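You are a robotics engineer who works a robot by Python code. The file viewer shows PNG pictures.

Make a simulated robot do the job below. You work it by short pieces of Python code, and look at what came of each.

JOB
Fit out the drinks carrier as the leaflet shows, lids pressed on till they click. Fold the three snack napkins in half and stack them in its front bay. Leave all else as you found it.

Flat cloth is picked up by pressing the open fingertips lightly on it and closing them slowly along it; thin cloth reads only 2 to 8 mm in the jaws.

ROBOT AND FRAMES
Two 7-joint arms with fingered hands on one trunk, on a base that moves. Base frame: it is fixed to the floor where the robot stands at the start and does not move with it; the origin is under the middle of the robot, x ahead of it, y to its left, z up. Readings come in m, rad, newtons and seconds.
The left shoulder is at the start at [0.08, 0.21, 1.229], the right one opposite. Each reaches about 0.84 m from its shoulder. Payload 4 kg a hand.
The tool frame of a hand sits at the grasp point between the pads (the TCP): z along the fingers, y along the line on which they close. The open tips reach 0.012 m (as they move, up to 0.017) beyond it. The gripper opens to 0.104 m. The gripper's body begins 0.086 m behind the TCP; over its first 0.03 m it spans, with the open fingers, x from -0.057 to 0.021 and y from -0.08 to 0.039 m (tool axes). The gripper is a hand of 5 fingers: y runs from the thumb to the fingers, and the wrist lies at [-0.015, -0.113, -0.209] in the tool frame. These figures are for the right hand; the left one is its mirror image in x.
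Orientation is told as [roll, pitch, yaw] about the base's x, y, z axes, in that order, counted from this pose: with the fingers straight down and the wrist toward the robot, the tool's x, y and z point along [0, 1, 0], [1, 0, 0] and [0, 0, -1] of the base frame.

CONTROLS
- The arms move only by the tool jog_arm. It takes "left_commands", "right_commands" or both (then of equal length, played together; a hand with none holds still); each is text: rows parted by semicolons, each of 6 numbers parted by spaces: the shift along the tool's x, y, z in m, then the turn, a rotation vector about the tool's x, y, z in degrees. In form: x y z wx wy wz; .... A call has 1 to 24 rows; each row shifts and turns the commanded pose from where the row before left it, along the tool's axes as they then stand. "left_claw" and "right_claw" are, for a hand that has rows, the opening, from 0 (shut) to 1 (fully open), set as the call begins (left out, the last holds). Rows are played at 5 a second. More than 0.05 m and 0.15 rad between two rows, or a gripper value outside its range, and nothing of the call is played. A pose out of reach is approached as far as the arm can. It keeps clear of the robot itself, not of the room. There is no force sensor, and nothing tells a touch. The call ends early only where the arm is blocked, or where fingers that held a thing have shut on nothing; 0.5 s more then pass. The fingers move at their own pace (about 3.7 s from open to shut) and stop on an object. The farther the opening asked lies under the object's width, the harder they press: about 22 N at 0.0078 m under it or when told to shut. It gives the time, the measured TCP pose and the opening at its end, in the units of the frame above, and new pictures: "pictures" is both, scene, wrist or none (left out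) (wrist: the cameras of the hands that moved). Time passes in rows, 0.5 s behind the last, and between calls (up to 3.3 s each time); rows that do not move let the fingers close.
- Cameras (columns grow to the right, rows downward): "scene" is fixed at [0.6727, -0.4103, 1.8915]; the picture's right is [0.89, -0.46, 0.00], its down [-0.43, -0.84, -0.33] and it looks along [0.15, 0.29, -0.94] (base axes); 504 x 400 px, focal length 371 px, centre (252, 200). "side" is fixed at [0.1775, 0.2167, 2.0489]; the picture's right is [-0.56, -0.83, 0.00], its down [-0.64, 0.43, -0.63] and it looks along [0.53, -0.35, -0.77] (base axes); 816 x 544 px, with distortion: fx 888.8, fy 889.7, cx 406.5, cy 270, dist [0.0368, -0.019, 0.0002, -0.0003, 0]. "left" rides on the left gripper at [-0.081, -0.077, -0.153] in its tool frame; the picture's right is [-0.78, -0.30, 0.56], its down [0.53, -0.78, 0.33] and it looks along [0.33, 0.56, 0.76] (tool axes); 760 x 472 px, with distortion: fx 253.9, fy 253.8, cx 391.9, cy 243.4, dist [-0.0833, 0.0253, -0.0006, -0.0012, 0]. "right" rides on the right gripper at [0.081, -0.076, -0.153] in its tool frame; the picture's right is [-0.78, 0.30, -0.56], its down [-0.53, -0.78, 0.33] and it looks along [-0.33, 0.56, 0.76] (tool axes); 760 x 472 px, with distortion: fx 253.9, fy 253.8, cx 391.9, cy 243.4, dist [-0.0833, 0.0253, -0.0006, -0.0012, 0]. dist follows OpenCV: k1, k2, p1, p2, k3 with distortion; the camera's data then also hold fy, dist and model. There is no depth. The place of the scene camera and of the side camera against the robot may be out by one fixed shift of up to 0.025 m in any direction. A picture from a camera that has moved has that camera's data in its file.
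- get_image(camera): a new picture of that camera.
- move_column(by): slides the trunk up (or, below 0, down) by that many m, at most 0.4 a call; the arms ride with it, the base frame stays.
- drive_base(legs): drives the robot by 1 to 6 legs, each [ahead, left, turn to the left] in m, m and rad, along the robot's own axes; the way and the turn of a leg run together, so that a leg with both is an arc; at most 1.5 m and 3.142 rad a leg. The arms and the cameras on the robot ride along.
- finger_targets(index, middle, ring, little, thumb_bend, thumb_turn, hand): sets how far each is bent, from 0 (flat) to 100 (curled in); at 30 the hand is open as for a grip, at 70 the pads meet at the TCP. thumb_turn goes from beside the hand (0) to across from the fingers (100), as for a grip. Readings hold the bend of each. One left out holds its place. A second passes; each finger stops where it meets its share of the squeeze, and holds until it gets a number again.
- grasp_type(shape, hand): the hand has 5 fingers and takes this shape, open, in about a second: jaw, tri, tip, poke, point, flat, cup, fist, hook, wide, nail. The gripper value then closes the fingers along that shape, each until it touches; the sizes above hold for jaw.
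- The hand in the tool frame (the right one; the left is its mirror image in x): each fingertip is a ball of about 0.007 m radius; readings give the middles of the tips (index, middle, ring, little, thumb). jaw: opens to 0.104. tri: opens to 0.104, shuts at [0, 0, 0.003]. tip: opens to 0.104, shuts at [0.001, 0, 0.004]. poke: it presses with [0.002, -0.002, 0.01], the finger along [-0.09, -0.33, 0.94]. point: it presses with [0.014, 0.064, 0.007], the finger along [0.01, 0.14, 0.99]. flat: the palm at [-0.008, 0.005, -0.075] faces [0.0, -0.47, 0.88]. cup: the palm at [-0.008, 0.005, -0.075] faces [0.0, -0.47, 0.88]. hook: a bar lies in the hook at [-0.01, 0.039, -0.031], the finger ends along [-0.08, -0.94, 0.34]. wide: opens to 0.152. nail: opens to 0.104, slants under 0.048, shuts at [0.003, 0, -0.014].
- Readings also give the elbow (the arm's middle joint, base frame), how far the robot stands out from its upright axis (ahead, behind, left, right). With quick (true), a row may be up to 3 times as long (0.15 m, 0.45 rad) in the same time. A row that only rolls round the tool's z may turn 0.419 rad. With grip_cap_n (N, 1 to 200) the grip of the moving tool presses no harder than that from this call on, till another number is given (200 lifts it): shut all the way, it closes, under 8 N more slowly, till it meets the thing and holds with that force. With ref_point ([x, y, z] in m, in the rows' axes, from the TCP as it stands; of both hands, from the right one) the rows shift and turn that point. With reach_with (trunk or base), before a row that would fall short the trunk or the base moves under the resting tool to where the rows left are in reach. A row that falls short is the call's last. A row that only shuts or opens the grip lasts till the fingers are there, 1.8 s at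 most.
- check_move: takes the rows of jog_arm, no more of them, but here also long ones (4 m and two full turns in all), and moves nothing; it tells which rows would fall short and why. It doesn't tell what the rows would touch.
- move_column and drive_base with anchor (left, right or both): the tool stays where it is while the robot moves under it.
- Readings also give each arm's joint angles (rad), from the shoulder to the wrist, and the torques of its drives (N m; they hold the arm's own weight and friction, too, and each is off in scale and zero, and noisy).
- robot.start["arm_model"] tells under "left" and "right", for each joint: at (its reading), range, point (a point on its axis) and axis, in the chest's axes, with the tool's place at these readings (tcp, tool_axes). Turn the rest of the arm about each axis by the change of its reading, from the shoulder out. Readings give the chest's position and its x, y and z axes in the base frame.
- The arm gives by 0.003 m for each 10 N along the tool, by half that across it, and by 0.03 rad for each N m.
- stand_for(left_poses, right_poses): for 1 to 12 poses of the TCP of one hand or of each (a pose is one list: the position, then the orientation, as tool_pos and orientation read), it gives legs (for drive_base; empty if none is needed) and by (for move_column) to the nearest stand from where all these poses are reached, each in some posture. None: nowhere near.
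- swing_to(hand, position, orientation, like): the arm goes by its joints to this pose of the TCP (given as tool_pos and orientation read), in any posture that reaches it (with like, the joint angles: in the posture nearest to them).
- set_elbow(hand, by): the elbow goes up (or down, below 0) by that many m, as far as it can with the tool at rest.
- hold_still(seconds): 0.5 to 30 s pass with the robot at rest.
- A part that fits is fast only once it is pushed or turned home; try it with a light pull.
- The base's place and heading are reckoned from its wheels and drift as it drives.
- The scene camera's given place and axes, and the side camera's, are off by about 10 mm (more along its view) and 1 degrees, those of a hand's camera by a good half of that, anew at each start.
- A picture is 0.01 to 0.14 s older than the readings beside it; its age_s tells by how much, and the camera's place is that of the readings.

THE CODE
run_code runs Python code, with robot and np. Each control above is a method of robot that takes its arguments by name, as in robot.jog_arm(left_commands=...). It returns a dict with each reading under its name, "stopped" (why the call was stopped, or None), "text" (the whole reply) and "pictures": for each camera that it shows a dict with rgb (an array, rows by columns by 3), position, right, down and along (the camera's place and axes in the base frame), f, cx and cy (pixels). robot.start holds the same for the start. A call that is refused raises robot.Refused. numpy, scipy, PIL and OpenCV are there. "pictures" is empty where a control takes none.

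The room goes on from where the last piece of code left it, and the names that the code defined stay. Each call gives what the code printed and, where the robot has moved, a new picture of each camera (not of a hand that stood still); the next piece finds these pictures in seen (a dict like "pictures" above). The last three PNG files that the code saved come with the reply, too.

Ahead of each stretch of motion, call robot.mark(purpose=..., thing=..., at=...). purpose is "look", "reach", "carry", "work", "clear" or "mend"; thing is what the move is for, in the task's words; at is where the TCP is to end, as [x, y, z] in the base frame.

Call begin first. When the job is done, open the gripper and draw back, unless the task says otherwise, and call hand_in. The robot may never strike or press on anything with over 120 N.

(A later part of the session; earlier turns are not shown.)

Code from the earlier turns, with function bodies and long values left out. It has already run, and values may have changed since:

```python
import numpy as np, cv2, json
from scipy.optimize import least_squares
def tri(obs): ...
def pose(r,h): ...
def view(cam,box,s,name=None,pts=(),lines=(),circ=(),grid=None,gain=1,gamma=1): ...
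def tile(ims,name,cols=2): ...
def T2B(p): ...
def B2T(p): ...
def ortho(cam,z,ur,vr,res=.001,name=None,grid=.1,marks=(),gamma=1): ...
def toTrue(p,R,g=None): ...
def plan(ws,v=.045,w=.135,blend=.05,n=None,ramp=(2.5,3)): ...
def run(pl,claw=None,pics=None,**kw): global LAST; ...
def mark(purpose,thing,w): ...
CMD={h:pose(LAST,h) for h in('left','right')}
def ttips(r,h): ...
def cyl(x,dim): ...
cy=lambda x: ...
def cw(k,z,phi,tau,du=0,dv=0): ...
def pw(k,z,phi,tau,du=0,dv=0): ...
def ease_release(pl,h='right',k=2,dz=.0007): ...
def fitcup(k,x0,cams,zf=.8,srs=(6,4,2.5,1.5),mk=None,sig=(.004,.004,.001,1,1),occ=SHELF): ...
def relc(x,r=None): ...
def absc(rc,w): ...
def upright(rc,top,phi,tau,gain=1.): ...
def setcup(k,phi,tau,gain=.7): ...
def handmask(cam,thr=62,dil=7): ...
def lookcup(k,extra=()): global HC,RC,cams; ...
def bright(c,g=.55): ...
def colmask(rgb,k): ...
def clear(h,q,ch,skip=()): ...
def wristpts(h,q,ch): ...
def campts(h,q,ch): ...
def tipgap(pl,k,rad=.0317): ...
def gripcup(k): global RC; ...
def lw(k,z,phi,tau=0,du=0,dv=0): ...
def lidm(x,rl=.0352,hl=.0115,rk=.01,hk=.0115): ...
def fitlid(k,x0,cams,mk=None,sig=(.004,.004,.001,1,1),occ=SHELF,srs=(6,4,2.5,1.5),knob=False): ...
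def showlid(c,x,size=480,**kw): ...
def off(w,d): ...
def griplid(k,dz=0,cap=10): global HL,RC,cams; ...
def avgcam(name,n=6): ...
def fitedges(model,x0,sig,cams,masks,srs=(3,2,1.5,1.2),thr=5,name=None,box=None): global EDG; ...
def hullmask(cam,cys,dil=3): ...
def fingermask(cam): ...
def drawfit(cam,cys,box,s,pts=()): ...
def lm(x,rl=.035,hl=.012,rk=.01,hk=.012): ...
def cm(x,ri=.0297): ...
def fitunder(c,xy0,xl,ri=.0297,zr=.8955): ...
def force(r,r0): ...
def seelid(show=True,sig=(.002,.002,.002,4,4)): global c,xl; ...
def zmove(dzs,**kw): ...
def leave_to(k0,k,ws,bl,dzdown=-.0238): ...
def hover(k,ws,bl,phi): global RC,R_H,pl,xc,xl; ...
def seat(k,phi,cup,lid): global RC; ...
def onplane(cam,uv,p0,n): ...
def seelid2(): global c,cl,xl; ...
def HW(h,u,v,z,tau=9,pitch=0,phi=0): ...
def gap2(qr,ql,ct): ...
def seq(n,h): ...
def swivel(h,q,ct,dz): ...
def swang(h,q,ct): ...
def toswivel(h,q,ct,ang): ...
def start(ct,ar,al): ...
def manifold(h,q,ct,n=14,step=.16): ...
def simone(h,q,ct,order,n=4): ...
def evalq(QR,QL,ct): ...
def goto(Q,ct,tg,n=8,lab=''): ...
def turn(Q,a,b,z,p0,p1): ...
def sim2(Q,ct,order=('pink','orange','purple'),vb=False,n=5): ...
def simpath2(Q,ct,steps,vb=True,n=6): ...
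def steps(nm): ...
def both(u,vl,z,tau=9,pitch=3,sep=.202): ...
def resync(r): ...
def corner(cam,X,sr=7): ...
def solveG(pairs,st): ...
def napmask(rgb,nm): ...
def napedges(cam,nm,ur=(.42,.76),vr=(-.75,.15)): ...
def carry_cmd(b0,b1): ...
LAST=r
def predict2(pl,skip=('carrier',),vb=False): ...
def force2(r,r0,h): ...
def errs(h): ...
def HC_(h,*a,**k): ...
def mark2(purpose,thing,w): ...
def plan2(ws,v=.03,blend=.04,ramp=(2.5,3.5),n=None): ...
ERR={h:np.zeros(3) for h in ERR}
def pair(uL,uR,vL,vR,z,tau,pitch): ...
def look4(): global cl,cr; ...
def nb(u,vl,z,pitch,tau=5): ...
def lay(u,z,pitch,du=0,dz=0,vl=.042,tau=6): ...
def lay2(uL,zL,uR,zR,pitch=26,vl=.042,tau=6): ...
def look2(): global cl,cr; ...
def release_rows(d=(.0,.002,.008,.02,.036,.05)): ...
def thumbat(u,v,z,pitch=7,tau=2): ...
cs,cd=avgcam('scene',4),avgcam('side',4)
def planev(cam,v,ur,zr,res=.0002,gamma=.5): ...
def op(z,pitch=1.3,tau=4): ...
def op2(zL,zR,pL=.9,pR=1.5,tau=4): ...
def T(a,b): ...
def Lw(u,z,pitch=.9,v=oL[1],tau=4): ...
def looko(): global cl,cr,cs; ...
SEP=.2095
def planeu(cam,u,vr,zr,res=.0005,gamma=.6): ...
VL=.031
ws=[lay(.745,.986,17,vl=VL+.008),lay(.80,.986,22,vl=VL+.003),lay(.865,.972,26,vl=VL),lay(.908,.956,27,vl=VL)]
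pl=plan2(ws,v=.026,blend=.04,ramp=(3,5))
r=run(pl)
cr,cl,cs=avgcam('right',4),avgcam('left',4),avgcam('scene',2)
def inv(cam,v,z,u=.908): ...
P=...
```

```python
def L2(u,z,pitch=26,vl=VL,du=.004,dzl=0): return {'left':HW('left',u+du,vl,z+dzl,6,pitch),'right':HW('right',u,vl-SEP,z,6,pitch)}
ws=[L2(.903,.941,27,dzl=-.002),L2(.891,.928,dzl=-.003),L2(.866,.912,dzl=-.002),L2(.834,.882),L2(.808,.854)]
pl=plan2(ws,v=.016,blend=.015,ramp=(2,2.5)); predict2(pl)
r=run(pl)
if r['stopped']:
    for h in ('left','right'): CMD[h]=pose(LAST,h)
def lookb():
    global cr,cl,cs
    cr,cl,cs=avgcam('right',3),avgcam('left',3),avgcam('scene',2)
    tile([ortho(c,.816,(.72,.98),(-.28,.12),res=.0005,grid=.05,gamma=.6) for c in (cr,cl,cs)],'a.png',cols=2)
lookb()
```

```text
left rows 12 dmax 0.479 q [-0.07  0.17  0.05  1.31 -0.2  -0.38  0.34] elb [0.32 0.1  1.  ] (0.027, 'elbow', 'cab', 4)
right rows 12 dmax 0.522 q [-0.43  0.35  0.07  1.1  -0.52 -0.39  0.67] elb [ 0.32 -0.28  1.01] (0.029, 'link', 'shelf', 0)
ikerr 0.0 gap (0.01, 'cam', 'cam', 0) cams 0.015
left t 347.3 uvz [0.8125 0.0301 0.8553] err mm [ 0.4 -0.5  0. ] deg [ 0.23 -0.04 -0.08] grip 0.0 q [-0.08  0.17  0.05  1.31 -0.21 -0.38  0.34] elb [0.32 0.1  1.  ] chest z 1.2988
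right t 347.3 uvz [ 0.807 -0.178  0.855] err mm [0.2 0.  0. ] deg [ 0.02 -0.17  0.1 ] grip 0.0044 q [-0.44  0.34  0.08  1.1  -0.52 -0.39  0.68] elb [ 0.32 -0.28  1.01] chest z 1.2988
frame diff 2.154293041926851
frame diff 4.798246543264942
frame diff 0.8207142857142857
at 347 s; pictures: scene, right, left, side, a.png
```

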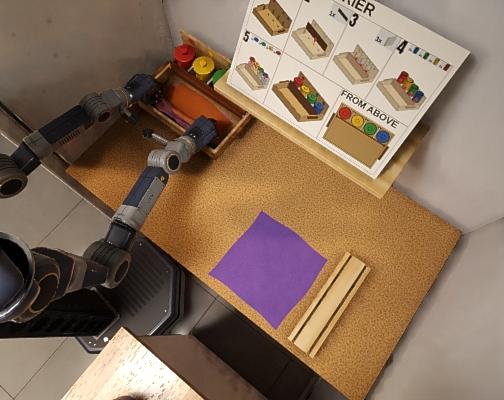

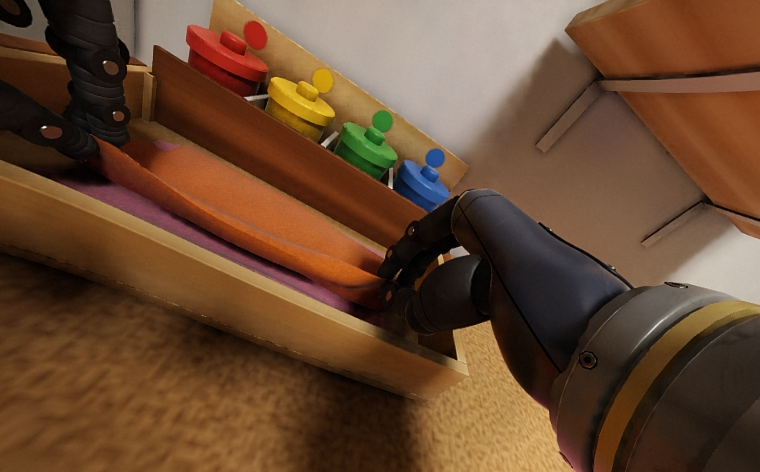

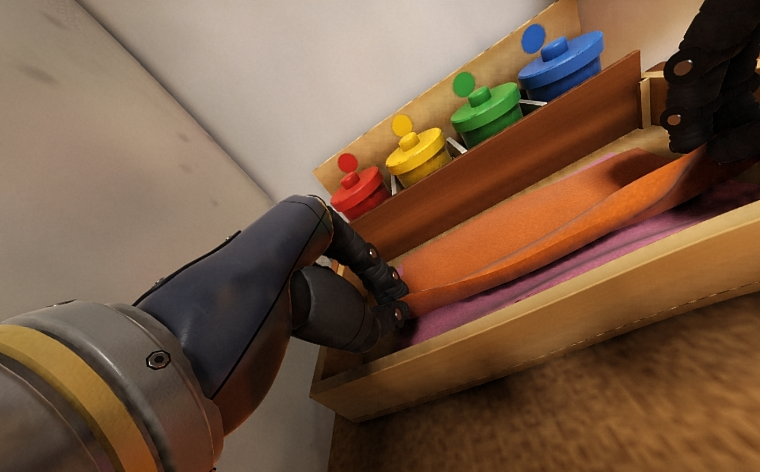

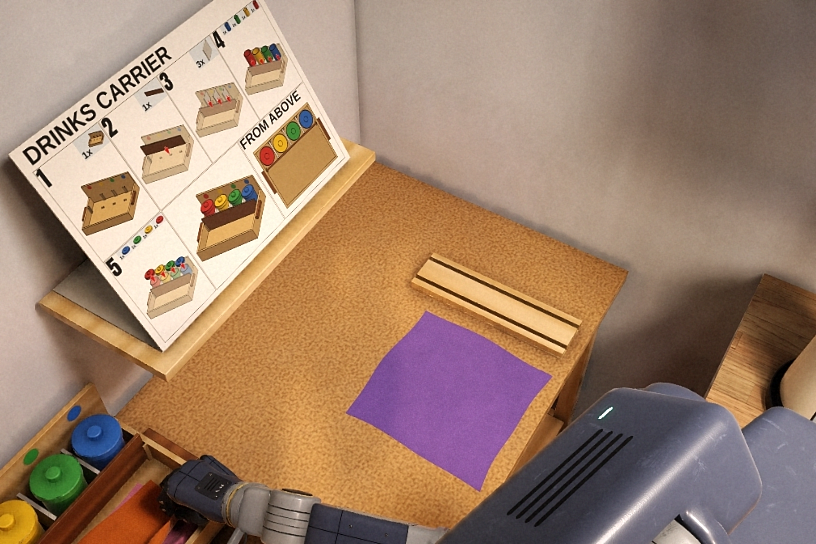

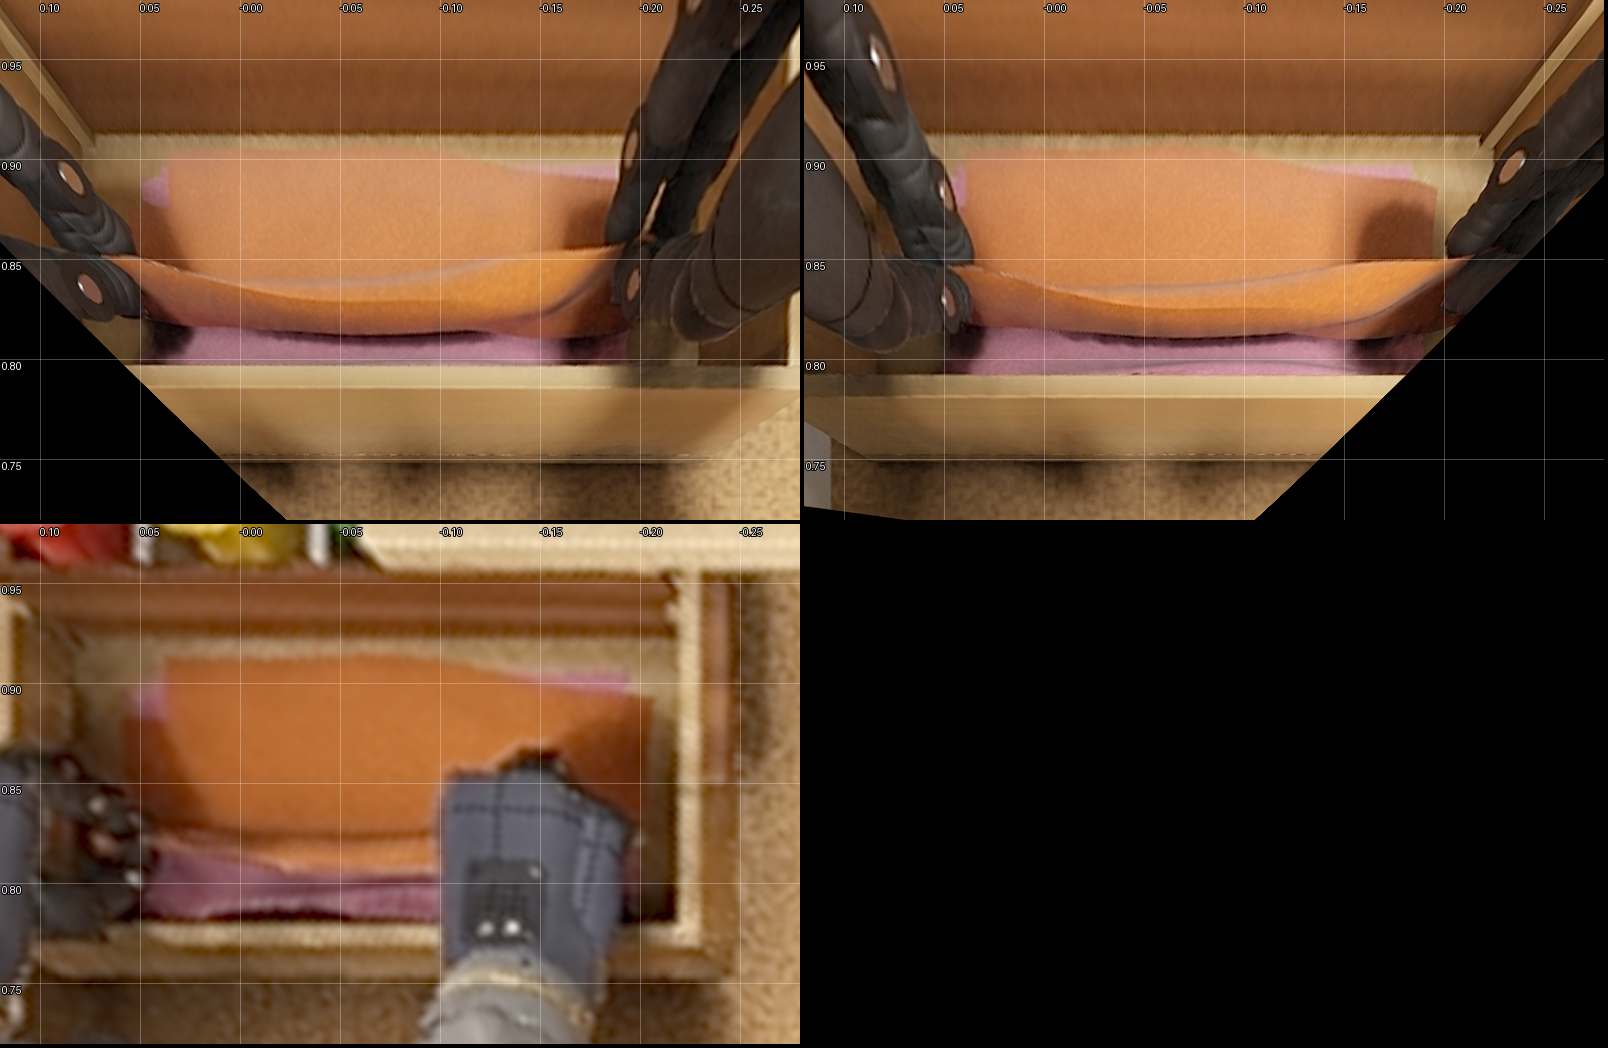

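```python
pl=release_rows((.0,.002,.008,.02,.034,.044))
mark('clear','orange napkin',toTrue(*pl['right'][-1]))
r=run(pl,claw={'left':.22,'right':.22})
if r['stopped']:
    for h in ('left','right'): CMD[h]=pose(LAST,h)
lookb(); look2()
```

```text
left t 349.6 uvz [0.7922 0.0346 0.8953] err mm [-0.6 -0.2  0.7] deg [ 0.23 -0.04 -0.08] grip 0.0242 q [-0.06  0.1   0.04  1.51 -0.15 -0.52  0.28] elb [0.3  0.11 1.  ] chest z 1.2988
right t 349.6 uvz [ 0.7875 -0.182   0.894 ] err mm [-0.   0.1 -0.3] deg [ 0.02 -0.17  0.1 ] grip 0.0235 q [-0.42  0.27  0.04  1.32 -0.4  -0.53  0.56] elb [ 0.3  -0.29  1.  ] chest z 1.2988
frame diff 6.787865187332739
frame diff 5.245631690454951
frame diff 0.8204877645502645
frame diff 2.1068391317276243
frame diff 9.17657225691347
at 350 s; pictures: scene, right, left, side, a.png, e.png
```

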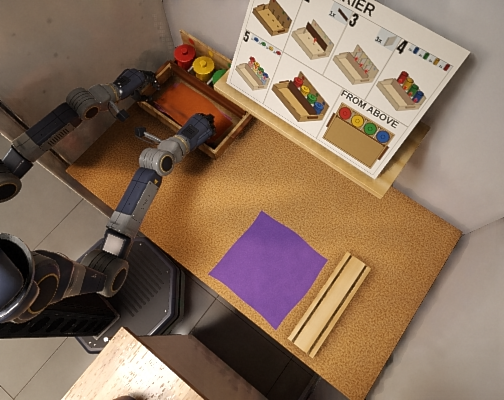

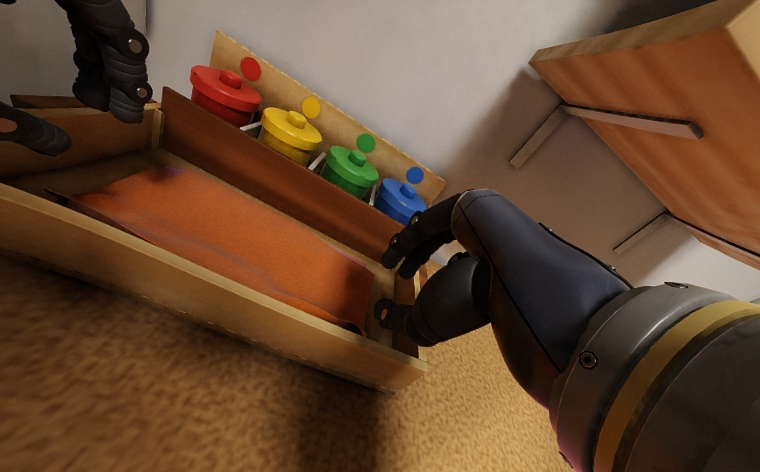

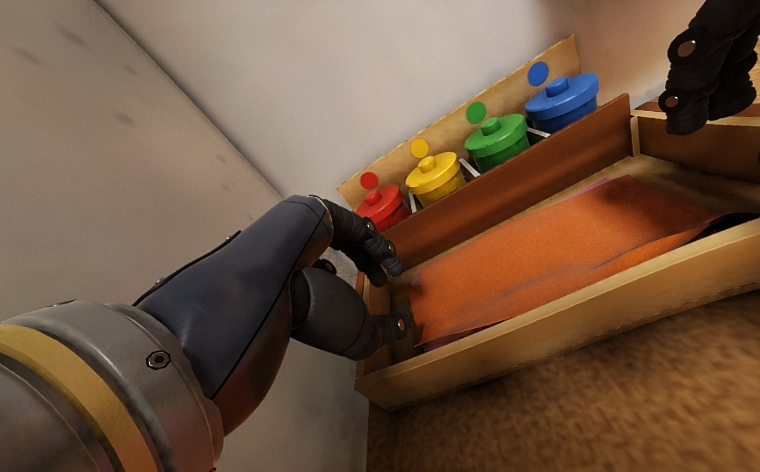

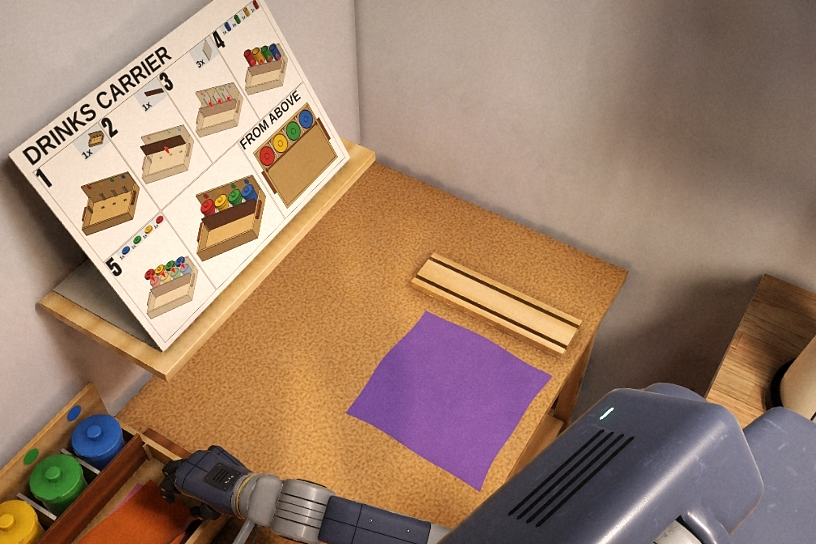

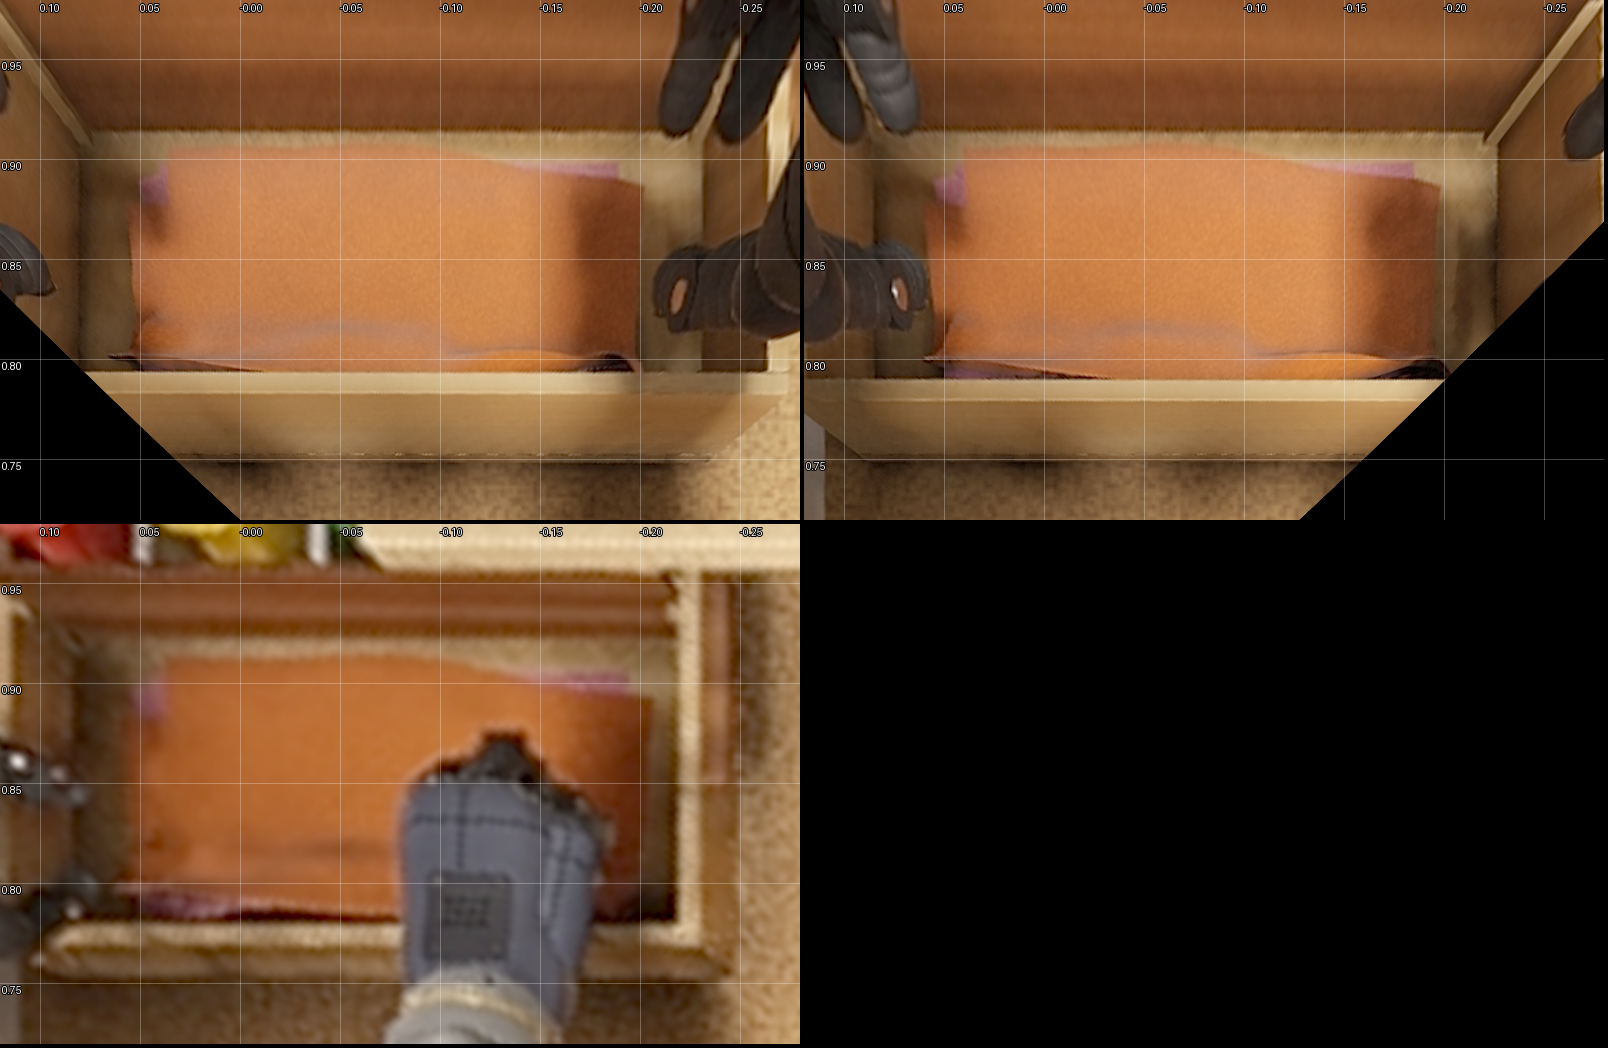

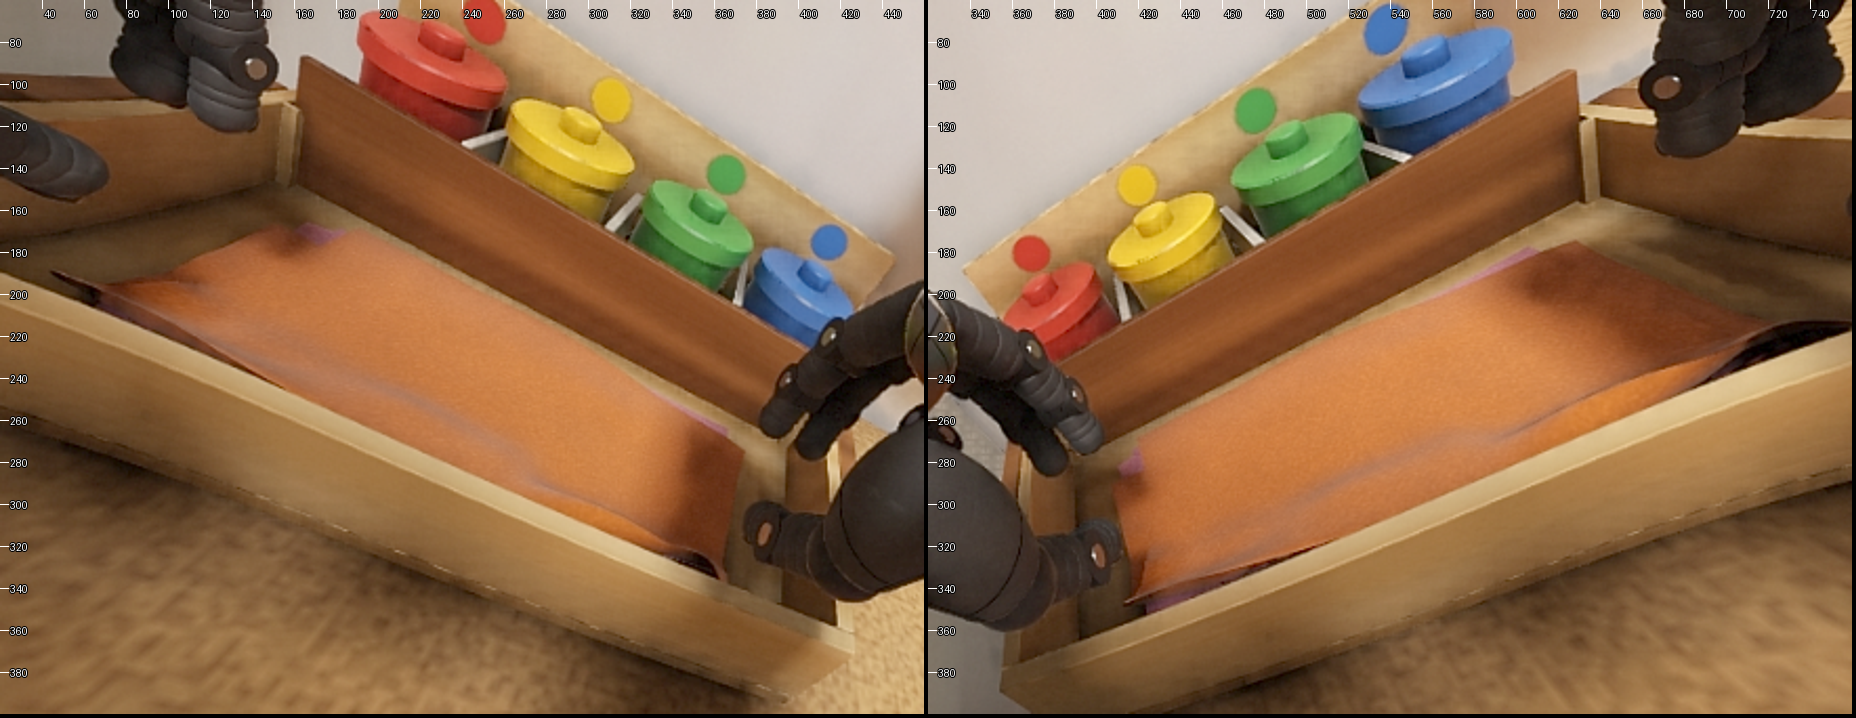

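```python
cr,cl,cs=avgcam('right',12),avgcam('left',16),avgcam('scene',4)
tile([view(cr,(35,150,205,240),5.5,gain=1.5,gamma=.7,grid=10),view(cl,(385,255,500,365),5.5,gain=1.5,gamma=.7,grid=10),ortho(cr,.814,(.77,.93),(-.03,.10),res=.0002,grid=.02,gamma=.6),ortho(cl,.814,(.77,.93),(-.03,.10),res=.0002,grid=.02,gamma=.6)],'a.png',cols=2)
ortho(cs,.814,(.77,.93),(-.03,.10),res=.0002,grid=.02,gamma=.6,name='b.png')
```

```text
frame diff 1.3896121394588166
frame diff 2.434209597085935
frame diff 0.8224454365079366
at 350 s; pictures: a.png, b.png
```

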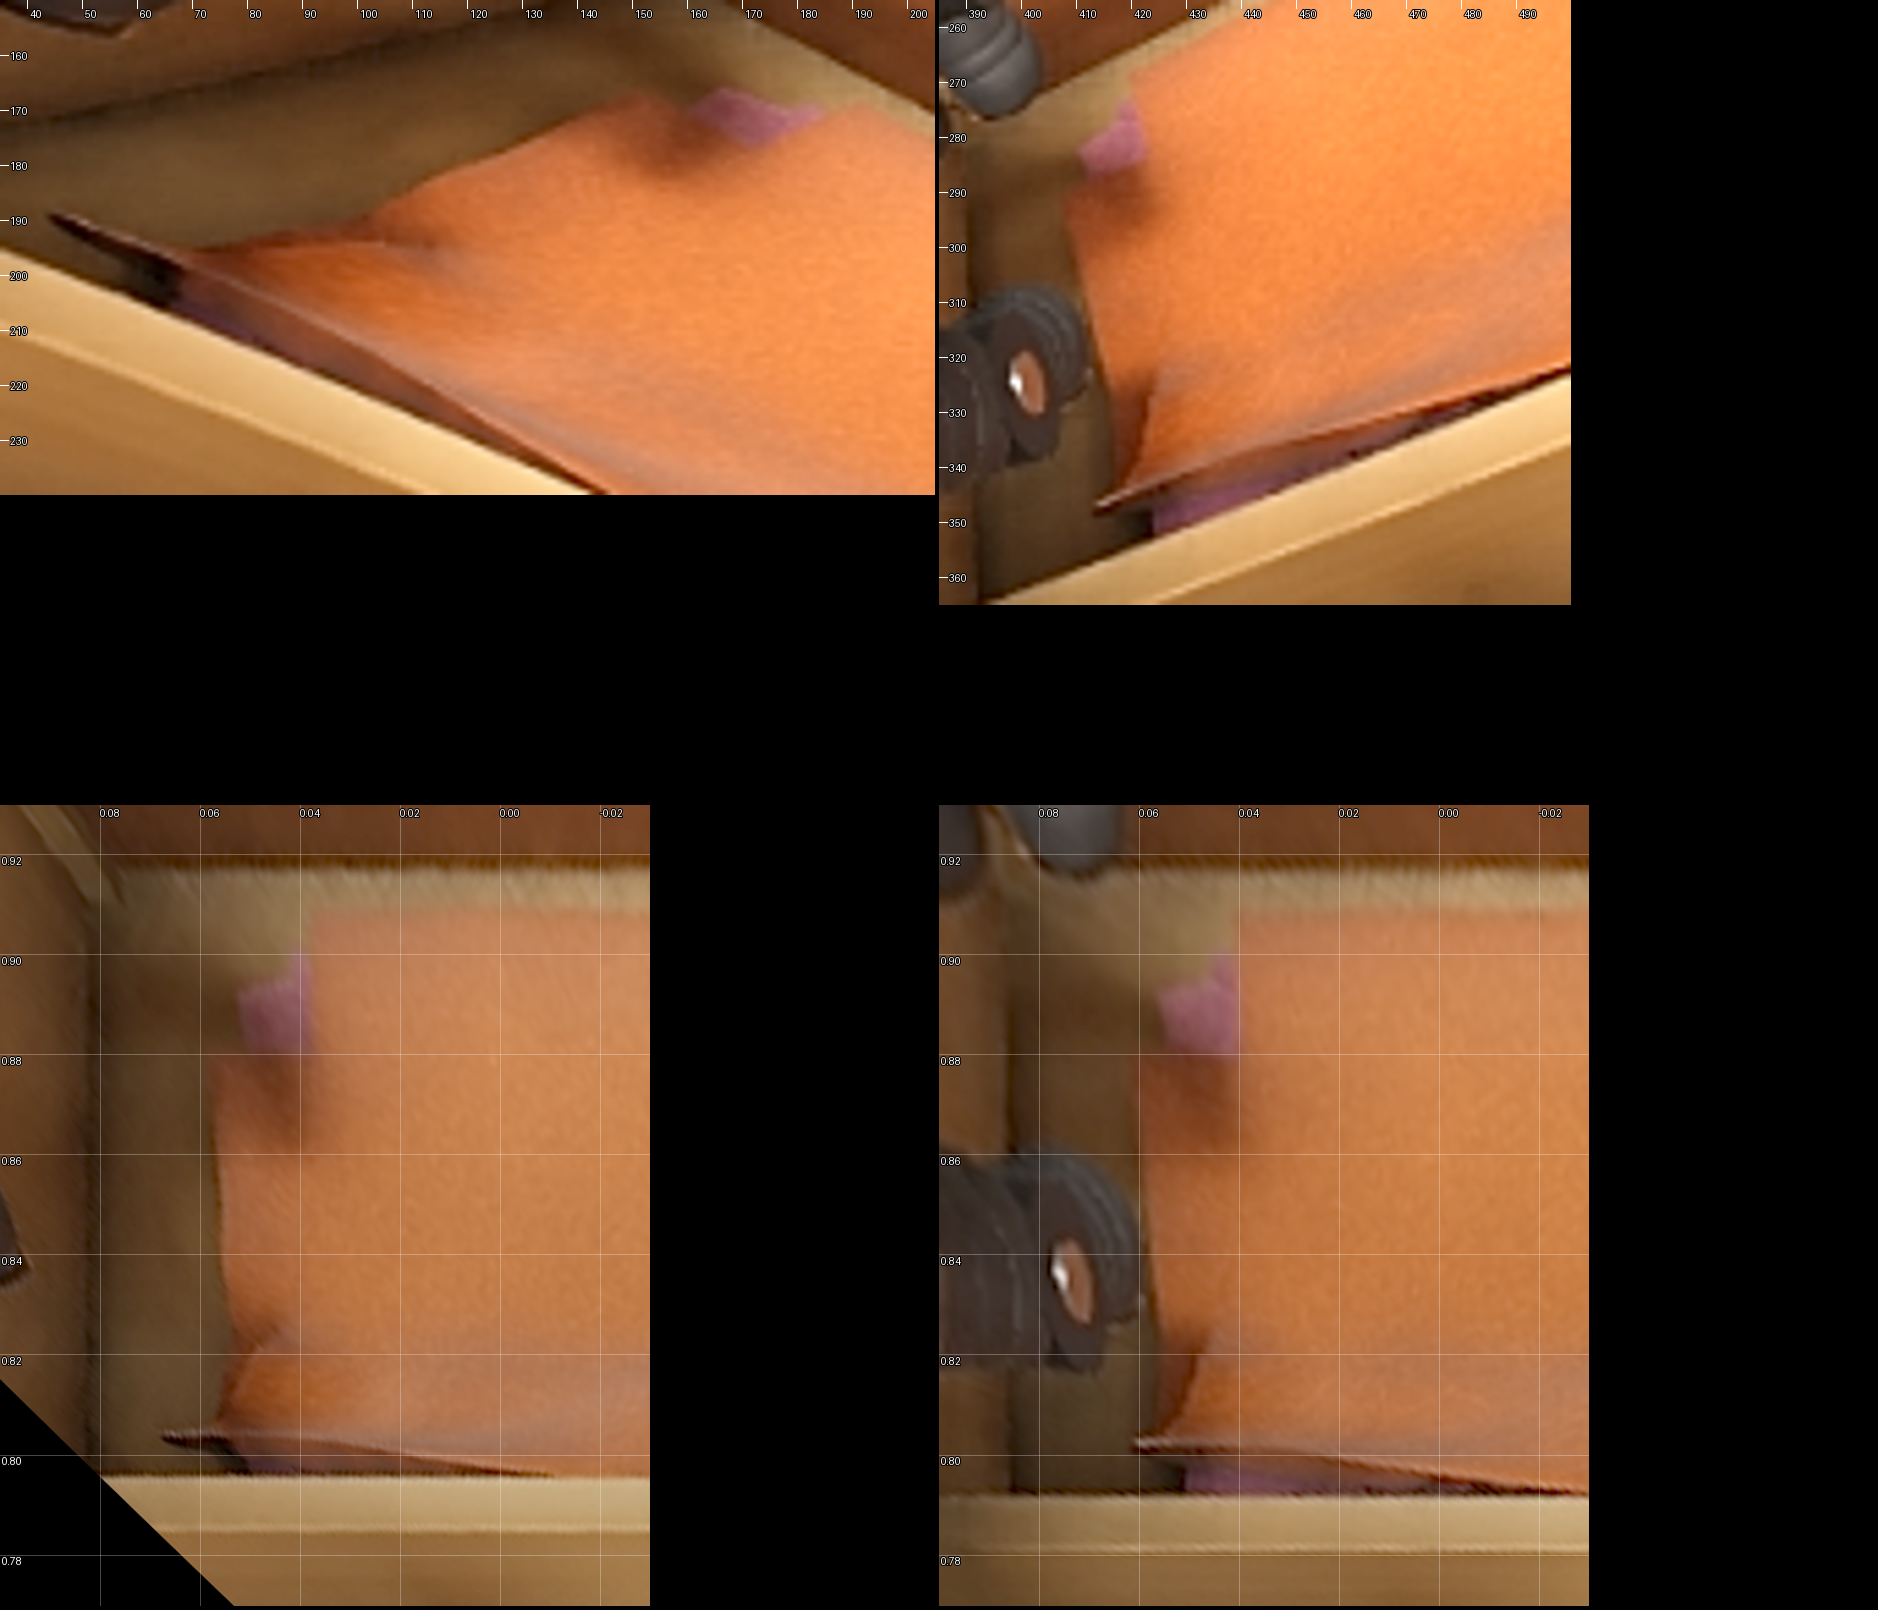

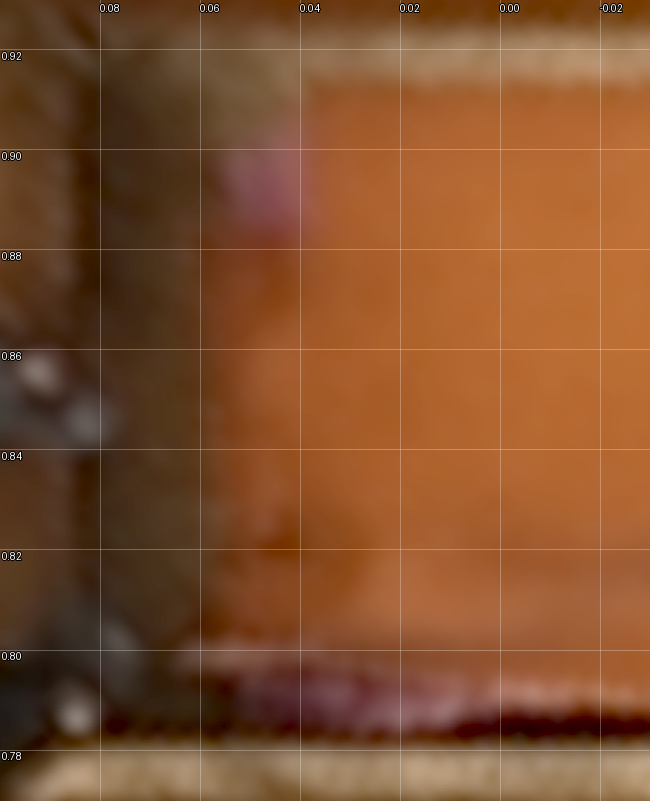

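```python
x=tri([(cr,(44.5,189)),(cl,(413.5,347.5))]); print('fin tip',np.round(B2T(x[0]),4),x[1])
x=tri([(cr,(190,169)),(cl,(420,269))]); print('topL',np.round(B2T(x[0]),4),x[1])
x=tri([(cr,(152,166.5)),(cl,(407.5,290))]); print('botL',np.round(B2T(x[0]),4),x[1])
x=tri([(cr,(166,166)),(cl,(410,282.5))]); print('pinkL',np.round(B2T(x[0]),4),x[1])
print(LAST['left_fingertips'])
for h in ERR: ERR[h]=errs(h)
thL=np.array(LAST['left_fingertips'][4])
def thumbL(u,v,z,pitch=7,tau=2,t=None):
    p,R=HW('left',u,v,z,tau,pitch); return p-R@(thL if t is None else t)+ERR['left'],R
wl=[thumbL(.815,.032,.872,16,4),thumbL(.838,.03,.845,10),thumbL(.838,.03,.8265,8),thumbL(.826,.03,.8245,5.5),thumbL(.795,.032,.8245,.8)]
wr=[(HW('right',.72,-.21,.91,5,12))]
pl=plan({'left':wl,'right':wr},v=.018,blend=.012,ramp=(1.5,1.5)); predict2(pl)
print([np.round(B2T(toTrue(*p)[0]+toTrue(*p)[1]@thL),4) for p in pl['left']])
```

```text
fin tip [0.791  0.0536 0.8289] [-0.1  0.2 -0.1 -0.3]
topL [0.9163 0.0432 0.807 ] [ 0. -0.  0.  0.]
botL [0.8917 0.0657 0.805 ] [ 0. -0.  0.  0.]
pinkL [0.9064 0.0623 0.8024] [-0.1  0.1 -0.  -0.1]
[[-0.0087, 0.0189, 0.0037], [0.0087, 0.0187, 0.0043], [0.0244, -0.0075, -0.0559], [0.0353, -0.0083, -0.0607], [0.0006, -0.0187, 0.0032]]
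left rows 10 dmax 0.509 q [-0.04  0.45  0.03  1.1  -0.07 -0.89  0.15] elb [0.4  0.09 1.02] (0.028, 'elbow', 'cab', 2)
right rows 10 dmax 0.45 q [-0.34  0.21  0.03  1.59 -0.13 -0.95  0.28] elb [ 0.28 -0.3   1.  ] (0.073, 'elbow', 'counter', 8)
ikerr 0.0 gap (0.021, 'cam', 'cam', 0) cams 0.027
[array([0.7821, 0.0339, 0.882 ]), array([0.7964, 0.0332, 0.8774]), array([0.8105, 0.0324, 0.8724]), array([0.8224, 0.0316, 0.8633]), array([0.8322, 0.0307, 0.8517]), array([0.8384, 0.0302, 0.838 ]), array([0.8332, 0.0302, 0.8249]), array([0.8171, 0.0308, 0.8238]), array([0.801 , 0.0318, 0.8238]), array([0.7956, 0.0322, 0.8238])]
at 350 s; pictures: none, as the robot has not moved
```

```python
t4=np.array([.0005,-.027,.0035])
wl=[thumbL(.812,.032,.872,16,4,t4),thumbL(.835,.03,.847,10,2,t4),thumbL(.836,.03,.8268,8,2,t4),thumbL(.824,.03,.8247,5.5,2,t4),thumbL(.790,.032,.8247,.8,2,t4)]
pl=plan({'left':wl,'right':wr},v=.016,blend=.012,ramp=(1.5,1.5)); predict2(pl)
mark('mend','orange napkin',wl[-1])
r=run(pl,claw={'left':.385})
if r['stopped']:
    for h in ('left','right'): CMD[h]=pose(LAST,h)
print([np.round(B2T(x),4) for x in ttips(LAST,'left')])
cr,cl,cs=avgcam('right',4),avgcam('left',4),avgcam('scene',2)
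tile([ortho(c,.811,(.72,.98),(-.28,.12),res=.0005,grid=.05,gamma=.6) for c in (cr,cl,cs)],'a.png',cols=2)
```

```text
left rows 11 dmax 0.512 q [-0.04  0.46  0.03  1.09 -0.07 -0.89  0.15] elb [0.4  0.09 1.02] (0.028, 'elbow', 'cab', 3)
right rows 11 dmax 0.45 q [-0.34  0.21  0.03  1.59 -0.13 -0.95  0.28] elb [ 0.28 -0.3   1.  ] (0.073, 'elbow', 'counter', 9)
ikerr 0.0 gap (0.02, 'cam', 'cam', 0) cams 0.027
left t 352.2 uvz [0.8173 0.0318 0.8275] err mm [-0.3 -0.  -0.4] deg [-0.01 -0.12 -0.05] grip 0.0398 q [-0.04  0.45  0.03  1.11 -0.07 -0.9   0.15] elb [0.4  0.09 1.02] chest z 1.2988
right t 352.2 uvz [ 0.7203 -0.21    0.9102] err mm [0.3 0.  0.2] deg [ 0.21 -0.03 -0.12] grip 0.0235 q [-0.35  0.2   0.02  1.61 -0.13 -0.95  0.29] elb [ 0.28 -0.3   1.  ] chest z 1.2988
[array([0.8439, 0.023 , 0.8243]), array([0.844 , 0.0402, 0.8237]), array([0.8089, 0.0581, 0.8824]), array([0.808 , 0.0692, 0.8868]), array([0.7893, 0.0321, 0.8236])]
frame diff 2.8075081772227177
frame diff 2.9957506318763008
frame diff 0.8231316137566138
at 352 s; pictures: scene, right, left, side, a.png
```

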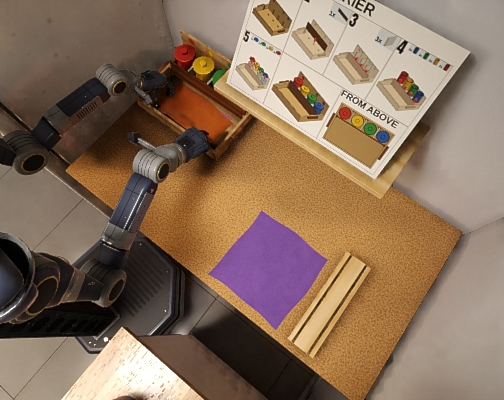

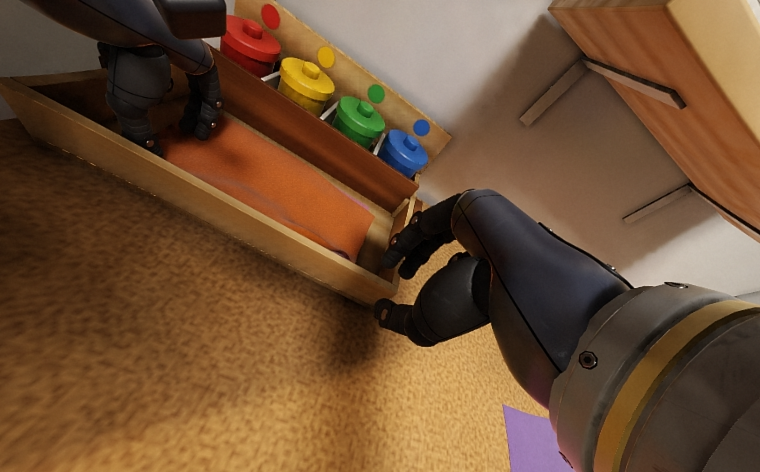

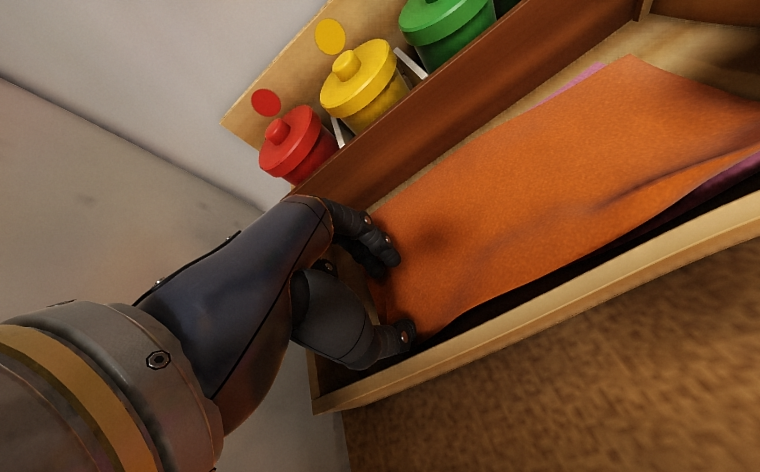

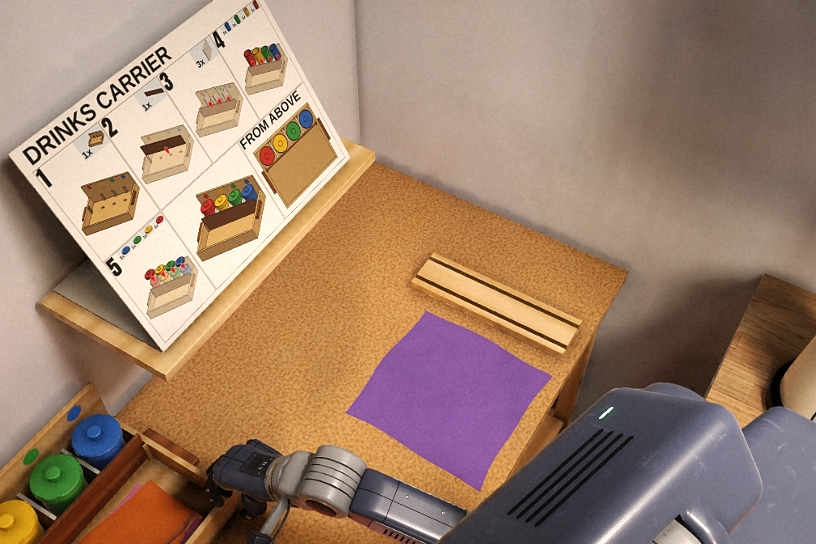

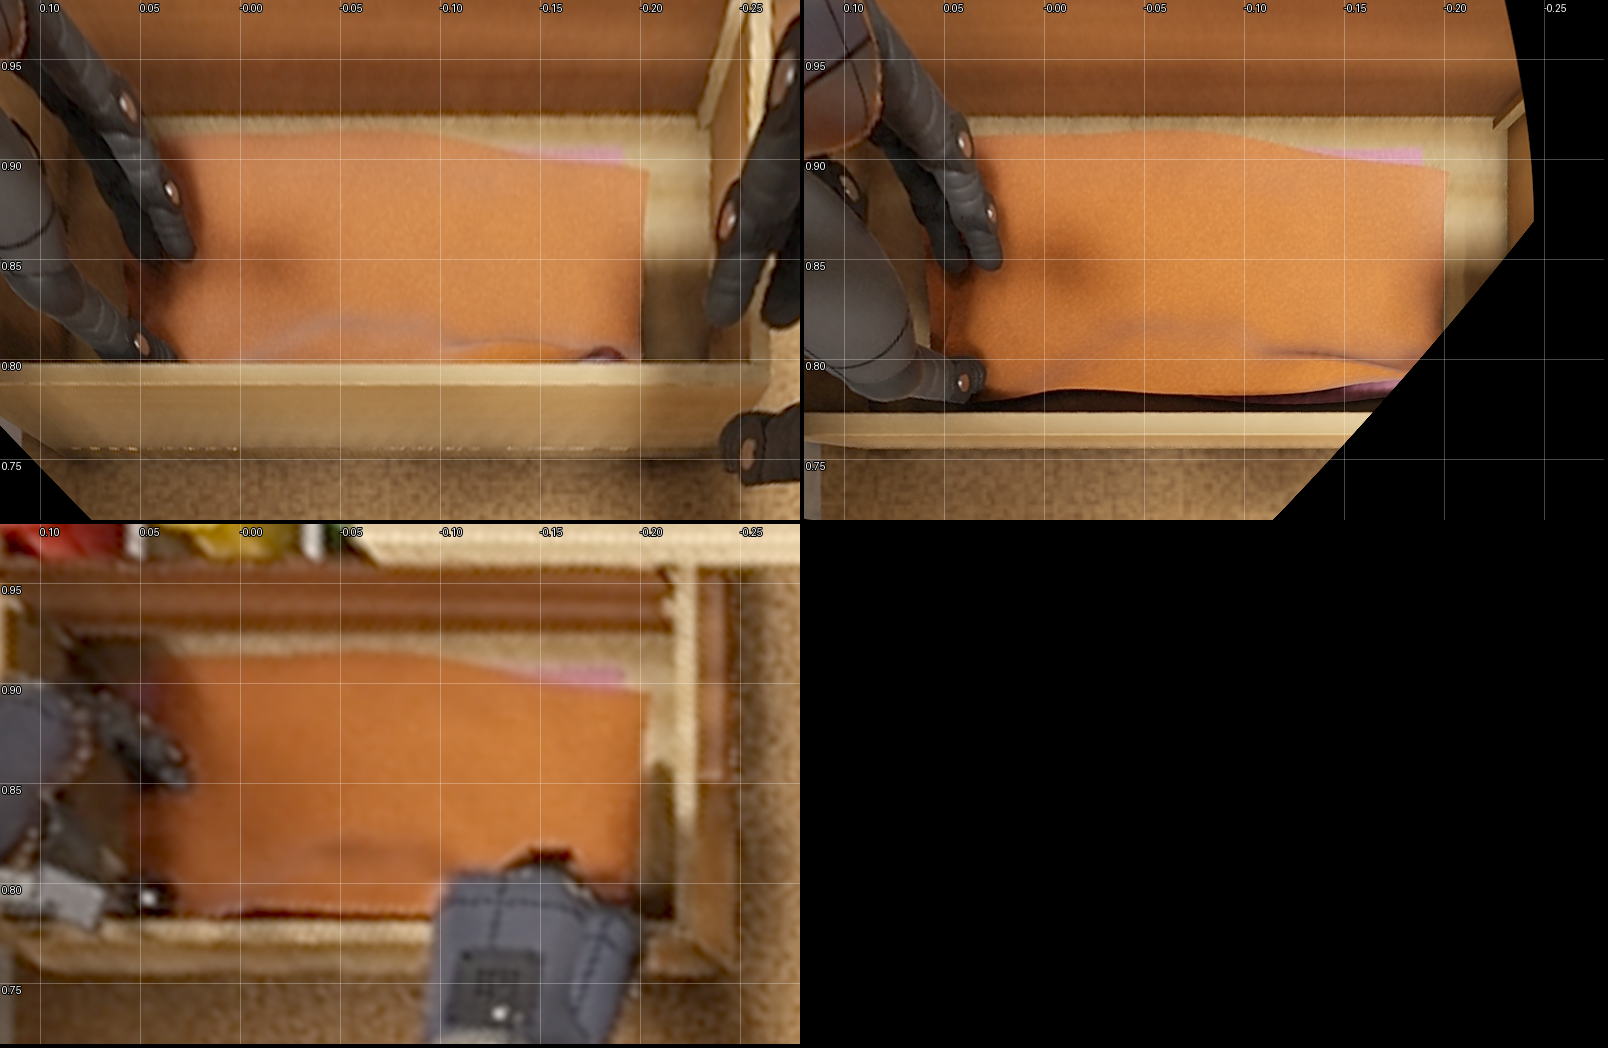

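```python
tp=np.array(LAST['left_fingertips']); print(tp,LAST['left_bend'])
def pinpose(mid,thv,thz,tau):
    def f(x):
        p,R=HW('left',x[0],x[1],x[2],tau,x[3],x[4]); a=B2T(p+R@tp[1]); b=B2T(p+R@tp[4])
        return np.r_[a-mid,b[1]-thv,b[2]-thz]*1000
    x=least_squares(f,[.84,.04,.82,0,0]).x; p,R=HW('left',x[0],x[1],x[2],tau,x[3],x[4])
    print(np.round(x,4),[np.round(B2T(p+R@t),4) for t in tp]); return p+ERR['left'],R
wp=pinpose(np.array([.873,.0515,.8235]),.031,.8262,15)
wl=[thumbL(.795,.032,.836,2,5,t4),(wp[0]+[0,0,.008],wp[1]),wp]
pl=plan({'left':wl},v=.016,w=.09,blend=.012,ramp=(1.5,1.5)); predict2(pl)
```

```text
[[-0.0087  0.0266  0.0039]
 [ 0.0086  0.0267  0.0039]
 [ 0.0244 -0.0075 -0.0559]
 [ 0.0353 -0.0083 -0.0607]
 [ 0.0004 -0.028   0.0034]] [55.0, 55.0, 95.0, 96.0, 55.0, 100.0]
[  0.8488   0.0381   0.8295  -0.1027 -13.7004] [array([0.8769, 0.0352, 0.828 ]), array([0.873 , 0.0515, 0.8235]), array([0.8326, 0.0733, 0.8772]), array([0.829 , 0.0846, 0.879 ]), array([0.8217, 0.031 , 0.8262])]
left rows 6 dmax 0.513 q [-0.02  0.53  0.12  0.97 -0.01 -0.81  0.34] elb [0.42 0.09 1.03] (0.03, 'elbow', 'cab', 0)
ikerr 0.0 gap (0.119, 'cam', 'cam', 0) cams 0.123
at 352 s; pictures: none, as the robot has not moved
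```

```python
mark('mend','orange napkin',(wp[0]-[0,0,.006],wp[1]))
r=run(pl)
print([np.round(B2T(x),4) for x in ttips(LAST,'left')])
cr,cl=avgcam('right',6),avgcam('left',6)
tt=[B2T(x) for x in ttips(LAST,'left')]
tile([view(cr,(80,60,260,190),5,gain=1.6,gamma=.7),view(cl,(330,210,480,360),4.4,gain=1.6,gamma=.7)]+[ortho(c,.811,(.77,.93),(-.03,.10),res=.00025,grid=.02,gamma=.5,marks=[tt[0],tt[1],tt[4]]) for c in (cr,cl)],'a.png',cols=2)
```

```text
left t 353.6 uvz [0.8498 0.0385 0.829 ] err mm [0.4 0.2 0.1] deg [-0.22  0.14 -0.  ] grip 0.0398 q [-0.02  0.52  0.12  0.98  0.   -0.82  0.33] elb [0.42 0.09 1.03] chest z 1.2988
[array([0.8779, 0.0356, 0.8274]), array([0.874 , 0.0519, 0.8229]), array([0.8337, 0.0739, 0.8766]), array([0.8302, 0.0851, 0.8784]), array([0.8227, 0.0314, 0.8258])]
frame diff 9.99495242343146
frame diff 2.153125929229854
at 354 s; pictures: scene, left, side, a.png
```

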